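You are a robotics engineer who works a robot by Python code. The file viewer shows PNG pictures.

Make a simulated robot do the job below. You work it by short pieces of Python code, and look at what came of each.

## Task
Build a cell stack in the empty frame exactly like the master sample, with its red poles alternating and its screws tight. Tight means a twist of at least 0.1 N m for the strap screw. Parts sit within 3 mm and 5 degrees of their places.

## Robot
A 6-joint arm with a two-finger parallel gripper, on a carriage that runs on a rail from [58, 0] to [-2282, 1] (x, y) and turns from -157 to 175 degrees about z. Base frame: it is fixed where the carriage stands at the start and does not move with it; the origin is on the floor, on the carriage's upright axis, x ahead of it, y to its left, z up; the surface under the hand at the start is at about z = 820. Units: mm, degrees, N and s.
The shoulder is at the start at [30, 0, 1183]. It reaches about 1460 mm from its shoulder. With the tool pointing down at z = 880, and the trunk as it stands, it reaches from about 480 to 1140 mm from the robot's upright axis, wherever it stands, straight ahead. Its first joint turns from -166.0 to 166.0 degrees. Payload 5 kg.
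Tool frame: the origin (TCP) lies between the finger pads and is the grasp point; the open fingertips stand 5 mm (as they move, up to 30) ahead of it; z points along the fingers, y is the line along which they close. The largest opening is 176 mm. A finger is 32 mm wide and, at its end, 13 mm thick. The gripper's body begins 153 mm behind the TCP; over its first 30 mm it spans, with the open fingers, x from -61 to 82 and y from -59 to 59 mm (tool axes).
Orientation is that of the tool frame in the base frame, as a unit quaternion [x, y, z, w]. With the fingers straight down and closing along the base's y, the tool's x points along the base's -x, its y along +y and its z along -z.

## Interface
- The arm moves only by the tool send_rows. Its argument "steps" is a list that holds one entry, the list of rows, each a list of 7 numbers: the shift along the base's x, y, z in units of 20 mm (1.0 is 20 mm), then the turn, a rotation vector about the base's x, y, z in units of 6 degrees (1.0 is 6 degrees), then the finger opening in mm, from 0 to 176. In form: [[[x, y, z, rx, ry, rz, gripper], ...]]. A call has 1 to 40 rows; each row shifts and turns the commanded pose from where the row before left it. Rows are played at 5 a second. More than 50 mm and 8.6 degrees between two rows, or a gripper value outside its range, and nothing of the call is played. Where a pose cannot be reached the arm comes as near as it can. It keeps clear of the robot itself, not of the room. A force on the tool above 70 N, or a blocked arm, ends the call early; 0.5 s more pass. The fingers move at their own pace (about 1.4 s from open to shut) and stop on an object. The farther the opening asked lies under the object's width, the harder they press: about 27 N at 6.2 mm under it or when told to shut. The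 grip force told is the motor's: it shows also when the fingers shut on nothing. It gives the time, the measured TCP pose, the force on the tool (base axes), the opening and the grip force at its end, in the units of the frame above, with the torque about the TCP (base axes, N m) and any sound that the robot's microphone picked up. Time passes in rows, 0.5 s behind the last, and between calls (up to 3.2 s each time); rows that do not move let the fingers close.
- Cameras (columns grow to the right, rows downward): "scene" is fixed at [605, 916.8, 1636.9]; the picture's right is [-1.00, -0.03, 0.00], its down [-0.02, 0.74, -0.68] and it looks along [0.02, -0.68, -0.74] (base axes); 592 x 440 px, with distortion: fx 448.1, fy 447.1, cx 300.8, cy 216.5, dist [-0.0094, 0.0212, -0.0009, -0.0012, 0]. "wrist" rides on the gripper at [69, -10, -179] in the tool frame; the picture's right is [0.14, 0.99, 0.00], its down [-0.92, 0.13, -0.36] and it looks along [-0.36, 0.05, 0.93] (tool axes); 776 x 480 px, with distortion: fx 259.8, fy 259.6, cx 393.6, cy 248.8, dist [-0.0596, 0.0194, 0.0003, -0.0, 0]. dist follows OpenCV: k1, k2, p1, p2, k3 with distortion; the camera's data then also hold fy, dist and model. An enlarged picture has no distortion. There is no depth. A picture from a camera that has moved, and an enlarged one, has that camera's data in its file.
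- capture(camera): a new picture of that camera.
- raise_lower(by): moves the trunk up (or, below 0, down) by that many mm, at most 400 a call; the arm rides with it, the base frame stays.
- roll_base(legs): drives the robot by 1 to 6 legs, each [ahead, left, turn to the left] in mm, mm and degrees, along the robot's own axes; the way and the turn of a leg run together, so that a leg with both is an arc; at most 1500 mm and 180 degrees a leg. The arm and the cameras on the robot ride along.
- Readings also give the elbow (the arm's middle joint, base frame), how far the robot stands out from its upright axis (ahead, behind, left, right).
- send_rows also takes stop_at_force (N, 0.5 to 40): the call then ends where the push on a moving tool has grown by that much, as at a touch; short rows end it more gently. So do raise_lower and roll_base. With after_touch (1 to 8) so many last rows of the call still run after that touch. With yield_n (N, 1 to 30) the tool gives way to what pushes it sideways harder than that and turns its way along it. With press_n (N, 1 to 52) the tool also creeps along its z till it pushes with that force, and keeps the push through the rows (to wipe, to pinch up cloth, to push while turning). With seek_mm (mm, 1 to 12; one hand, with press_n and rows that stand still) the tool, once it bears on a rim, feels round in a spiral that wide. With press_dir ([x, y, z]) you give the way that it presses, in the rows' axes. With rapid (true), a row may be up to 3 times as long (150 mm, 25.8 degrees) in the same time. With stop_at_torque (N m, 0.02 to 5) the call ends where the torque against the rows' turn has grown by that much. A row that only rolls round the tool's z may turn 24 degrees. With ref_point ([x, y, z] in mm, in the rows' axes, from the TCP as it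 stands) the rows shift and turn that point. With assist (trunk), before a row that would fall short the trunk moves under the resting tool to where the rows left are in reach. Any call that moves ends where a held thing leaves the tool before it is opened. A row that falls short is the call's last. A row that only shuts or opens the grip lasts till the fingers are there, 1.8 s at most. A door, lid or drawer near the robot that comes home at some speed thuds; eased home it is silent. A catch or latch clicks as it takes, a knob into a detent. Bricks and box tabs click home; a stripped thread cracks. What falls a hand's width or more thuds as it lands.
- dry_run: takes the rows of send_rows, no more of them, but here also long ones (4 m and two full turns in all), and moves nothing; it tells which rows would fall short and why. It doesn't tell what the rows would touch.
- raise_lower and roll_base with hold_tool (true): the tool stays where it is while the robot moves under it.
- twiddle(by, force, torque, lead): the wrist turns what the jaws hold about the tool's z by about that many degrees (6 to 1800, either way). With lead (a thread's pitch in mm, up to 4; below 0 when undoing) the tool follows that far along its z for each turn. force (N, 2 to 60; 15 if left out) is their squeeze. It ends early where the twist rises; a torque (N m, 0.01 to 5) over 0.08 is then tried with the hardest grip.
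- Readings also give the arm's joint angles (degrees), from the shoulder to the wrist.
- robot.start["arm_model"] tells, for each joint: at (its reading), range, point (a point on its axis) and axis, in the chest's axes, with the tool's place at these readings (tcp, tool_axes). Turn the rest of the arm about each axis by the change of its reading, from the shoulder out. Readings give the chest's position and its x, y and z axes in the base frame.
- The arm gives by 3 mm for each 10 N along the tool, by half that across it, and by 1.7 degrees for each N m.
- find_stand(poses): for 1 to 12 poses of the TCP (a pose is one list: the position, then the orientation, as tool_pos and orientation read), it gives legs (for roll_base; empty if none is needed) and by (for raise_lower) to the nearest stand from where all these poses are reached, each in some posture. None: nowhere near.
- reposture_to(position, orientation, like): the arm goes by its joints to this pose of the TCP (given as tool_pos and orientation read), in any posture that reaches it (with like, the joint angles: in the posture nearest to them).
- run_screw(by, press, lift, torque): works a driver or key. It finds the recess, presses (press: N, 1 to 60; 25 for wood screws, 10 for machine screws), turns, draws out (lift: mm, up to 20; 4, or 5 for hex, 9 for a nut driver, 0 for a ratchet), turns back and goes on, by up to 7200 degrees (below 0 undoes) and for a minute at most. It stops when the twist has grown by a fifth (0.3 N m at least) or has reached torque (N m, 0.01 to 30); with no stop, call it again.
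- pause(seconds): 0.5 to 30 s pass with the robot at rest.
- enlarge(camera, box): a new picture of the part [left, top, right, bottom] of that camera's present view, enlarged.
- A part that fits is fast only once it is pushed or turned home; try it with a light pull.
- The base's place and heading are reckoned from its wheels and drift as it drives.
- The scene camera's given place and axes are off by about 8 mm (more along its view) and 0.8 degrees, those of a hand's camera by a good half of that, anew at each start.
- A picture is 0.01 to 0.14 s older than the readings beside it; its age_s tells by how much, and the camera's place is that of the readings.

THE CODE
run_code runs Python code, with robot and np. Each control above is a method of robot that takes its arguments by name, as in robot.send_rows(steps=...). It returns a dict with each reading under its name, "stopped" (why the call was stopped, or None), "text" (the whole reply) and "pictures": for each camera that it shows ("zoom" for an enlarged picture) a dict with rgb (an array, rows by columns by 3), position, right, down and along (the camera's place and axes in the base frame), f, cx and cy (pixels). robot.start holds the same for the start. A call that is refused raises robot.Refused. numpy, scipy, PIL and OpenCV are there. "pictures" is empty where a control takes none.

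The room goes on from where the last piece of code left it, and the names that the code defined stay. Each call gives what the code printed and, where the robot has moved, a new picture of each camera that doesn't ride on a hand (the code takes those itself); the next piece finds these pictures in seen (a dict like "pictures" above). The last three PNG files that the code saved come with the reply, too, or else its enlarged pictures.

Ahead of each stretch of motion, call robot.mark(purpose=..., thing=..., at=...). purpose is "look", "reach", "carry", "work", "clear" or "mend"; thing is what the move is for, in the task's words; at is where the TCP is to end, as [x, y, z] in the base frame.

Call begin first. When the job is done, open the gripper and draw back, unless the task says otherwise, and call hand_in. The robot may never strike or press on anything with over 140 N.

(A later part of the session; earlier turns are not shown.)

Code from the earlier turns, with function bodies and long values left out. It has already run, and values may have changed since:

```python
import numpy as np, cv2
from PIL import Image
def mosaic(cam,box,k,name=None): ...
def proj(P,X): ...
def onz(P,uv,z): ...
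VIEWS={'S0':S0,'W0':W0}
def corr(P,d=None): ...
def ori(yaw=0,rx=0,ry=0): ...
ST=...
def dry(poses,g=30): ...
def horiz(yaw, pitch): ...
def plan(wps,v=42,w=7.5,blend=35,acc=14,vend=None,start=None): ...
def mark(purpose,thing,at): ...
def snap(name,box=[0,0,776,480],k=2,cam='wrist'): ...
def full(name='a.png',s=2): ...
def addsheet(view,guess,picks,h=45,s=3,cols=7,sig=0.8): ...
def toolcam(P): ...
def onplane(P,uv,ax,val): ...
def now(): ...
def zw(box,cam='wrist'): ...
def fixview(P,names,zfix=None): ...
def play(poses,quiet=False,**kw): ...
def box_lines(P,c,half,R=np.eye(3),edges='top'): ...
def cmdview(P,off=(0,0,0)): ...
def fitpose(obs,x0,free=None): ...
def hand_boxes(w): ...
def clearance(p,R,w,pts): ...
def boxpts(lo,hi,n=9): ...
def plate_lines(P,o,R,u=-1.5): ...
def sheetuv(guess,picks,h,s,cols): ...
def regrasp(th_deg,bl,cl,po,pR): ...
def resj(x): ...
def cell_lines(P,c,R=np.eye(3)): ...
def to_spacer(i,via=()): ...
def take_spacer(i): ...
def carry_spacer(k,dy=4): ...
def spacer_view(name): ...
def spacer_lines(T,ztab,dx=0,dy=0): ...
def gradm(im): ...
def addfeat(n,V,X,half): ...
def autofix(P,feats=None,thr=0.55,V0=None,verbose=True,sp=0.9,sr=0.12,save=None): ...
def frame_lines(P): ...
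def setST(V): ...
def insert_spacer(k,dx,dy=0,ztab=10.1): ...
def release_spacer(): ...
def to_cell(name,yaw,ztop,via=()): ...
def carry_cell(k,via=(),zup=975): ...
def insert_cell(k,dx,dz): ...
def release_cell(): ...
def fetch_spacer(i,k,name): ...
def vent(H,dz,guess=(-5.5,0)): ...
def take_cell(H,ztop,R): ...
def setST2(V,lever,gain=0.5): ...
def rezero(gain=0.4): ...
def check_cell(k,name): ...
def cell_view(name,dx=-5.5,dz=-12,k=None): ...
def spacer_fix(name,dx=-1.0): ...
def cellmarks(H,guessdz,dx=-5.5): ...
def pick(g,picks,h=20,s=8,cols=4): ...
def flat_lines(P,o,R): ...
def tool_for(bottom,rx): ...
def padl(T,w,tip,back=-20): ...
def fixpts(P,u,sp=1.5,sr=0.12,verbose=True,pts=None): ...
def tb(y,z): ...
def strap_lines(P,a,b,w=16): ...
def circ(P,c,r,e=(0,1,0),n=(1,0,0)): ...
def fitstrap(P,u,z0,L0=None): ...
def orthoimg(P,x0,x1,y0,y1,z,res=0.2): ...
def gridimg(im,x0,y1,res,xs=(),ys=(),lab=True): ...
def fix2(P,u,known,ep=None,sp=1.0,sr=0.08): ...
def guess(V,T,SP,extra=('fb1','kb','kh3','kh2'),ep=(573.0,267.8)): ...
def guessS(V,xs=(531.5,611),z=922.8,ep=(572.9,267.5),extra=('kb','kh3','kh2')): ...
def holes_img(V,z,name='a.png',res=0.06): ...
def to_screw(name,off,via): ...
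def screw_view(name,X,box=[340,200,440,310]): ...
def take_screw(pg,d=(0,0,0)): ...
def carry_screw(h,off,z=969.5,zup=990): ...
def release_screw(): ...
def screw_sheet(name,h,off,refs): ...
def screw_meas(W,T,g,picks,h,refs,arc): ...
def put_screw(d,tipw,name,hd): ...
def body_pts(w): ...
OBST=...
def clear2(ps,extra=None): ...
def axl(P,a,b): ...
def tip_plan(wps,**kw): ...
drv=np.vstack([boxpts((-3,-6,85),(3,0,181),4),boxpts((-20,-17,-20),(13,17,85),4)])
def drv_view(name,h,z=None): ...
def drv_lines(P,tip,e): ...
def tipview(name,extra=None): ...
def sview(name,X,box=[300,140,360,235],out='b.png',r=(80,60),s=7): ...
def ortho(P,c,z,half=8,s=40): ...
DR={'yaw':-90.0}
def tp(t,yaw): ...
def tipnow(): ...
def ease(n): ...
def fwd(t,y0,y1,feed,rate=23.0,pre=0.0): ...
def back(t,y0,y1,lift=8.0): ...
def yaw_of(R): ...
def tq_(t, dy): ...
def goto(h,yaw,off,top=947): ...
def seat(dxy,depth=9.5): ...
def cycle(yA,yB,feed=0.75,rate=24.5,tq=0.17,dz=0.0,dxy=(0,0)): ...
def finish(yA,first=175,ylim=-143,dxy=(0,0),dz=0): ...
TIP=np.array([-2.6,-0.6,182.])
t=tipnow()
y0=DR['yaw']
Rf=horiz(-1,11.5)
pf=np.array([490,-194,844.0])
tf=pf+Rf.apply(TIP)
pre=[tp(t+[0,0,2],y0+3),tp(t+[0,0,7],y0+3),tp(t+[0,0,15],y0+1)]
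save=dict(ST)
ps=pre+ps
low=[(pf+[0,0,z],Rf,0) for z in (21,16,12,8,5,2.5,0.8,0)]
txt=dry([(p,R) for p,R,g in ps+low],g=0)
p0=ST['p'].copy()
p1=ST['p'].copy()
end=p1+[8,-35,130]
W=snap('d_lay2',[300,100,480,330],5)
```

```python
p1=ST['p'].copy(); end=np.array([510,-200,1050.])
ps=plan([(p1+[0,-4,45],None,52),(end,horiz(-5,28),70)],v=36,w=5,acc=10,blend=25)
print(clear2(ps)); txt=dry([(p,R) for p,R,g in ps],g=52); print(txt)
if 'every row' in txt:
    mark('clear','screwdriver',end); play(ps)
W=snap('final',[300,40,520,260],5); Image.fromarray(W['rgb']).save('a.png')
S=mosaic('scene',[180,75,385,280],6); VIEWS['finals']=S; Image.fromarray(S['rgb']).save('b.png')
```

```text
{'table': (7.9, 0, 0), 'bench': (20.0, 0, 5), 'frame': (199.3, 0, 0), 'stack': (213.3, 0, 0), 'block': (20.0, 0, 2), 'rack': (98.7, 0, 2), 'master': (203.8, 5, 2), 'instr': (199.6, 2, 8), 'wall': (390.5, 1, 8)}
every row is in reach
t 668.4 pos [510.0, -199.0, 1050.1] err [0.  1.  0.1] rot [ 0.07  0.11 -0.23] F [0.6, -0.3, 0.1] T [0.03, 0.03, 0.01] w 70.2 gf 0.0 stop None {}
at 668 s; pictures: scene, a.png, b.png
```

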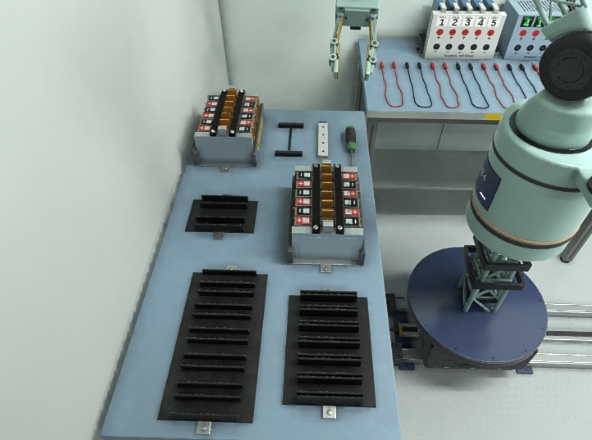

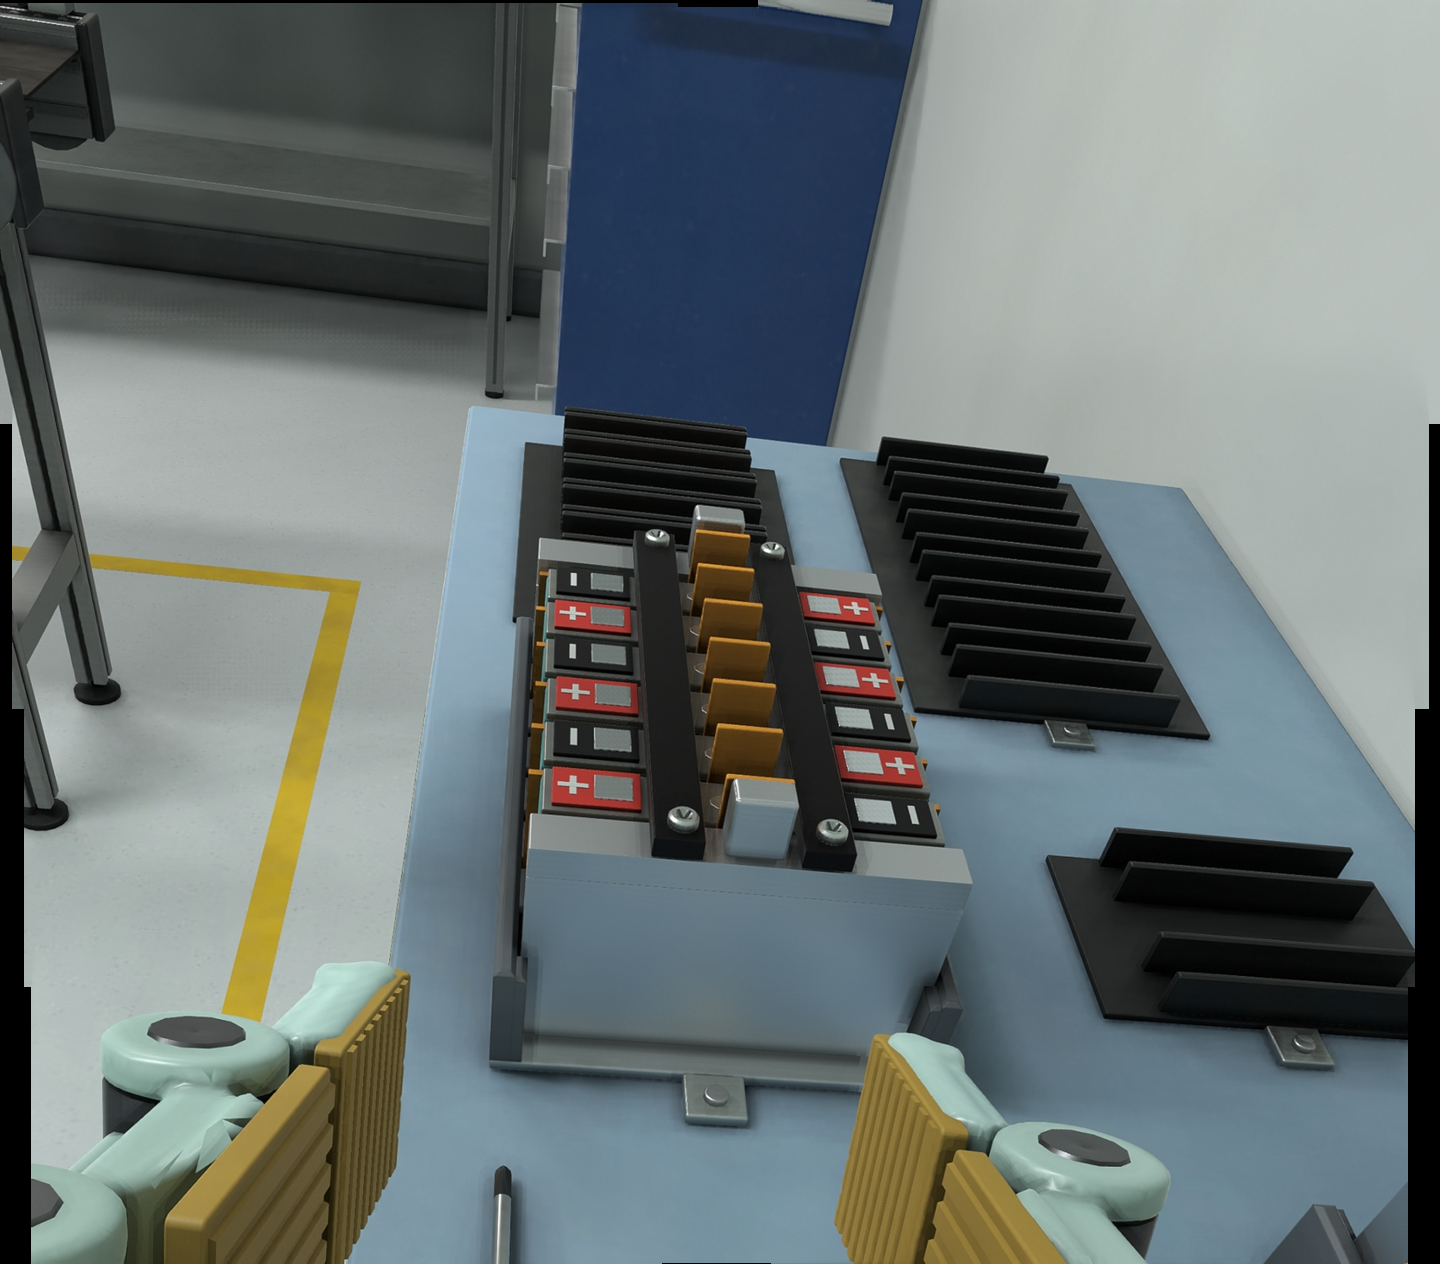

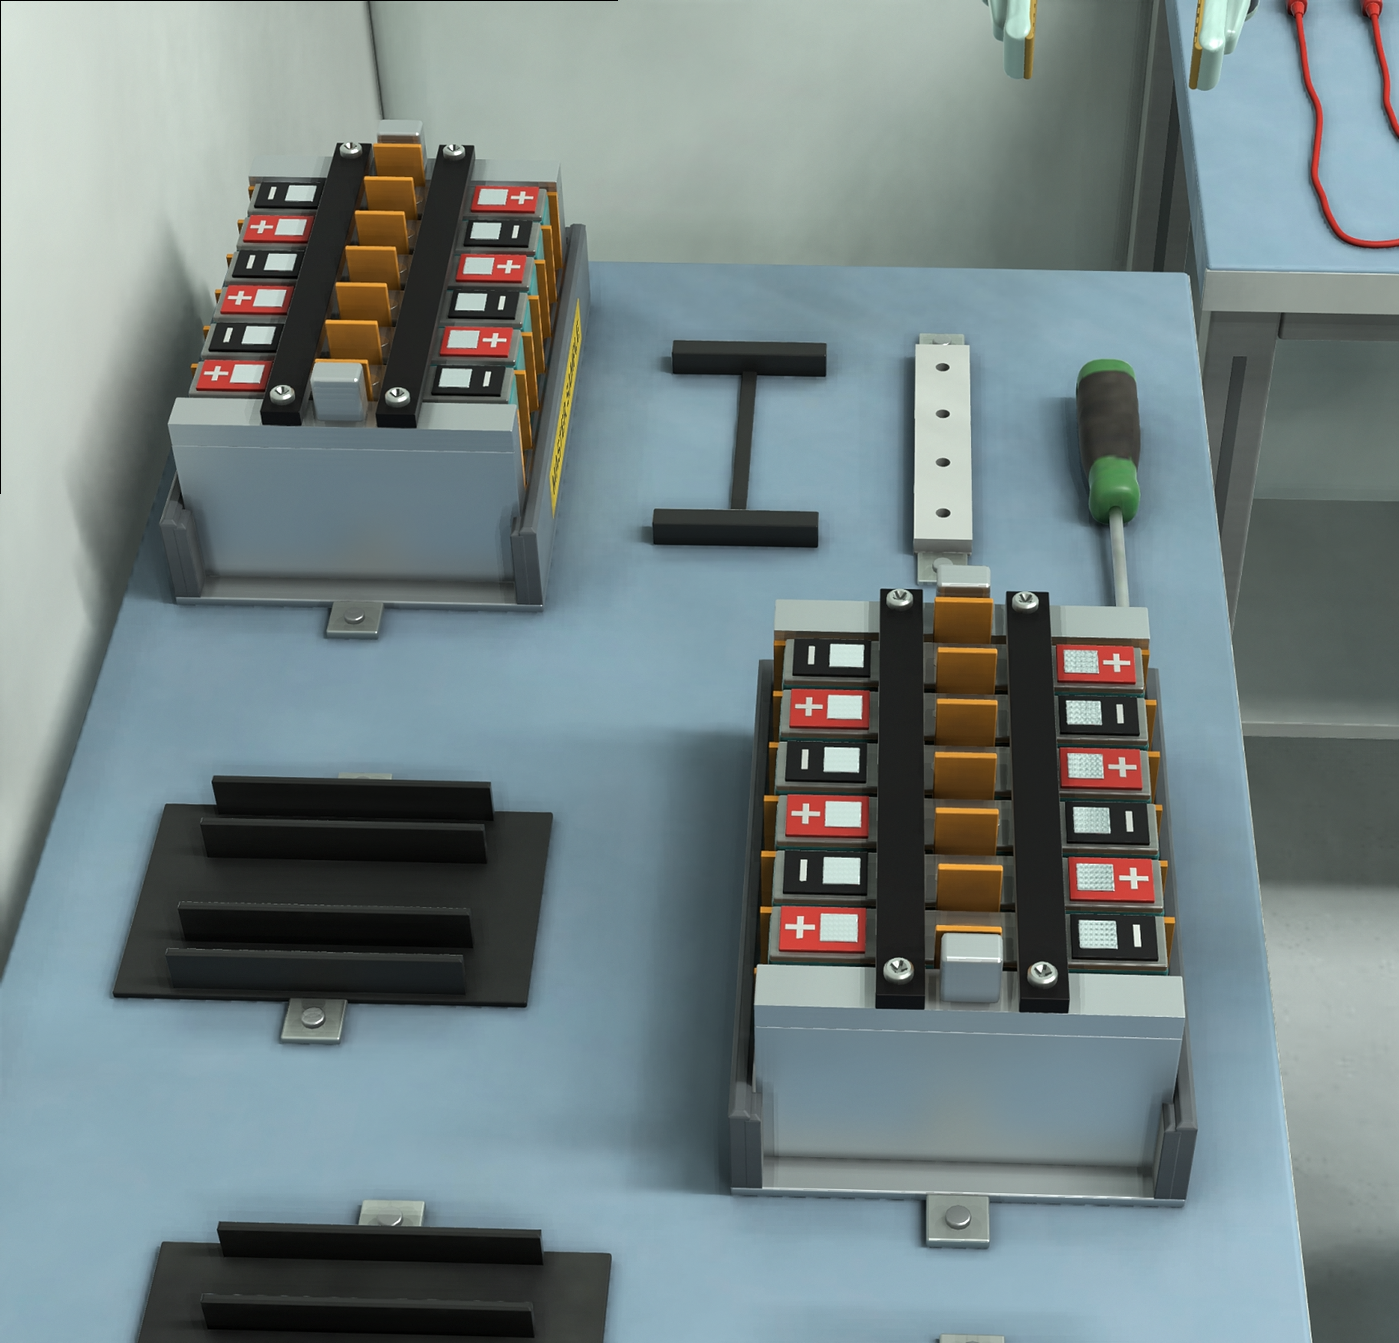

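```python
Sv=corr(S)
def rect(P,c,z,hx=95,hy=130,s=4):
    gx=(np.arange(2*hx*s)+.5)/s-hx; gy=(np.arange(2*hy*s)+.5)/s-hy
    X,Y=np.meshgrid(c[0]+gx,c[1]-gy); U=proj(P,np.c_[X.ravel(),Y.ravel(),np.full(X.size,z)])
    return cv2.remap(P['rgb'],U[:,0].reshape(X.shape).astype(np.float32),U[:,1].reshape(X.shape).astype(np.float32),cv2.INTER_CUBIC)
a=rect(Sv,(573.2,164.65),914); b=rect(Sv,(853.2,-175.45),914)
Image.fromarray(np.hstack([a,b,(a*0.5+b*0.5).astype(np.uint8)])).save('a.png')
for n,uv in dict(Ra=(900,597),La=(1025.5,600),Rb=(898.5,968.5),Lb=(1042,972)).items(): print(n,(onz(Sv,uv,926)-[573.2,164.65,926]).round(1))
for n,uv in dict(Ra=(351,148),La=(454,150.5),Rb=(282,393.5),Lb=(397,395.5)).items(): print('master',n,(onz(Sv,uv,926)-[853.2,-175.45,926]).round(1))
print('driver butt',onz(Sv,(1105,372),840).round(0))
```

```text
Ra [  26.8 -102.6    0. ]
La [ -25.1 -102.6    0. ]
Rb [ 25.4 104.4   0. ]
Lb [-26.3 104.3   0. ]
master Ra [  25.6 -101.1    0. ]
master La [ -26.4 -100.7    0. ]
master Rb [ 25.6 106.1   0. ]
master Lb [-26.2 105.7   0. ]
driver butt [ 496. -221.  840.]
at 668 s; pictures: none, as the robot has not moved
```

View /tmp/a.png

```text
The path /tmp/a.png does not exist. Please provide a valid path.
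```

```python
im=np.hstack([a,b,(a*0.5+b*0.5).astype(np.uint8)]); Image.fromarray(cv2.resize(im,None,fx=0.8,fy=0.8,interpolation=cv2.INTER_AREA)).save('final_overlay.png')
```

```text
at 668 s; pictures: final_overlay.png
```

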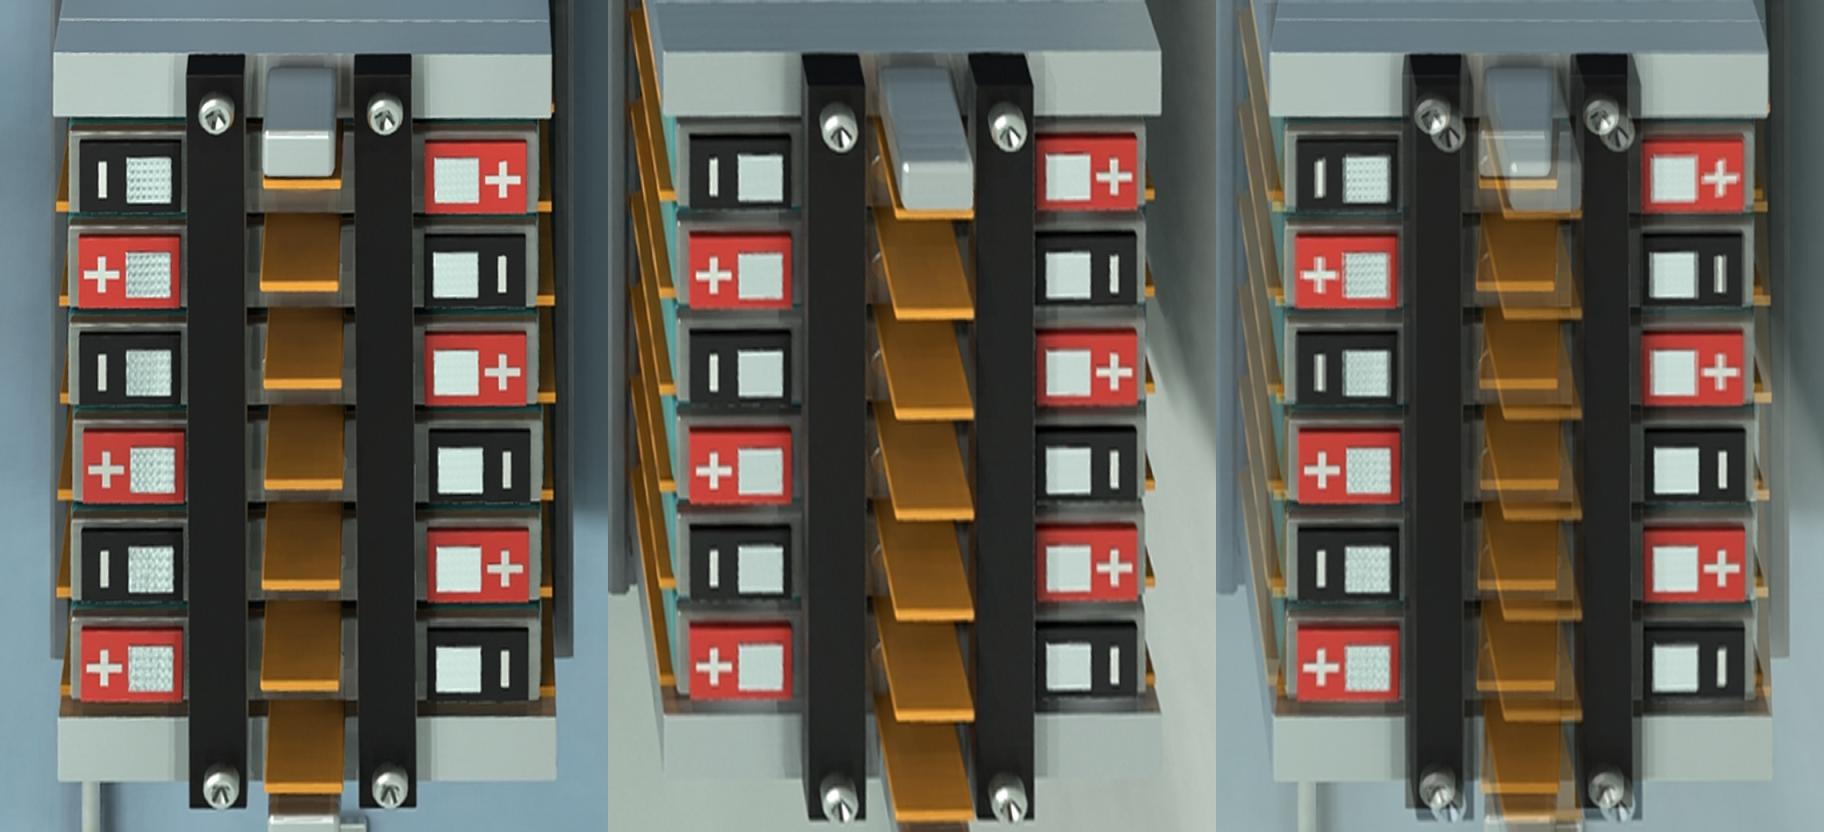

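Request:
hand_in()

```text
Handed in.
```

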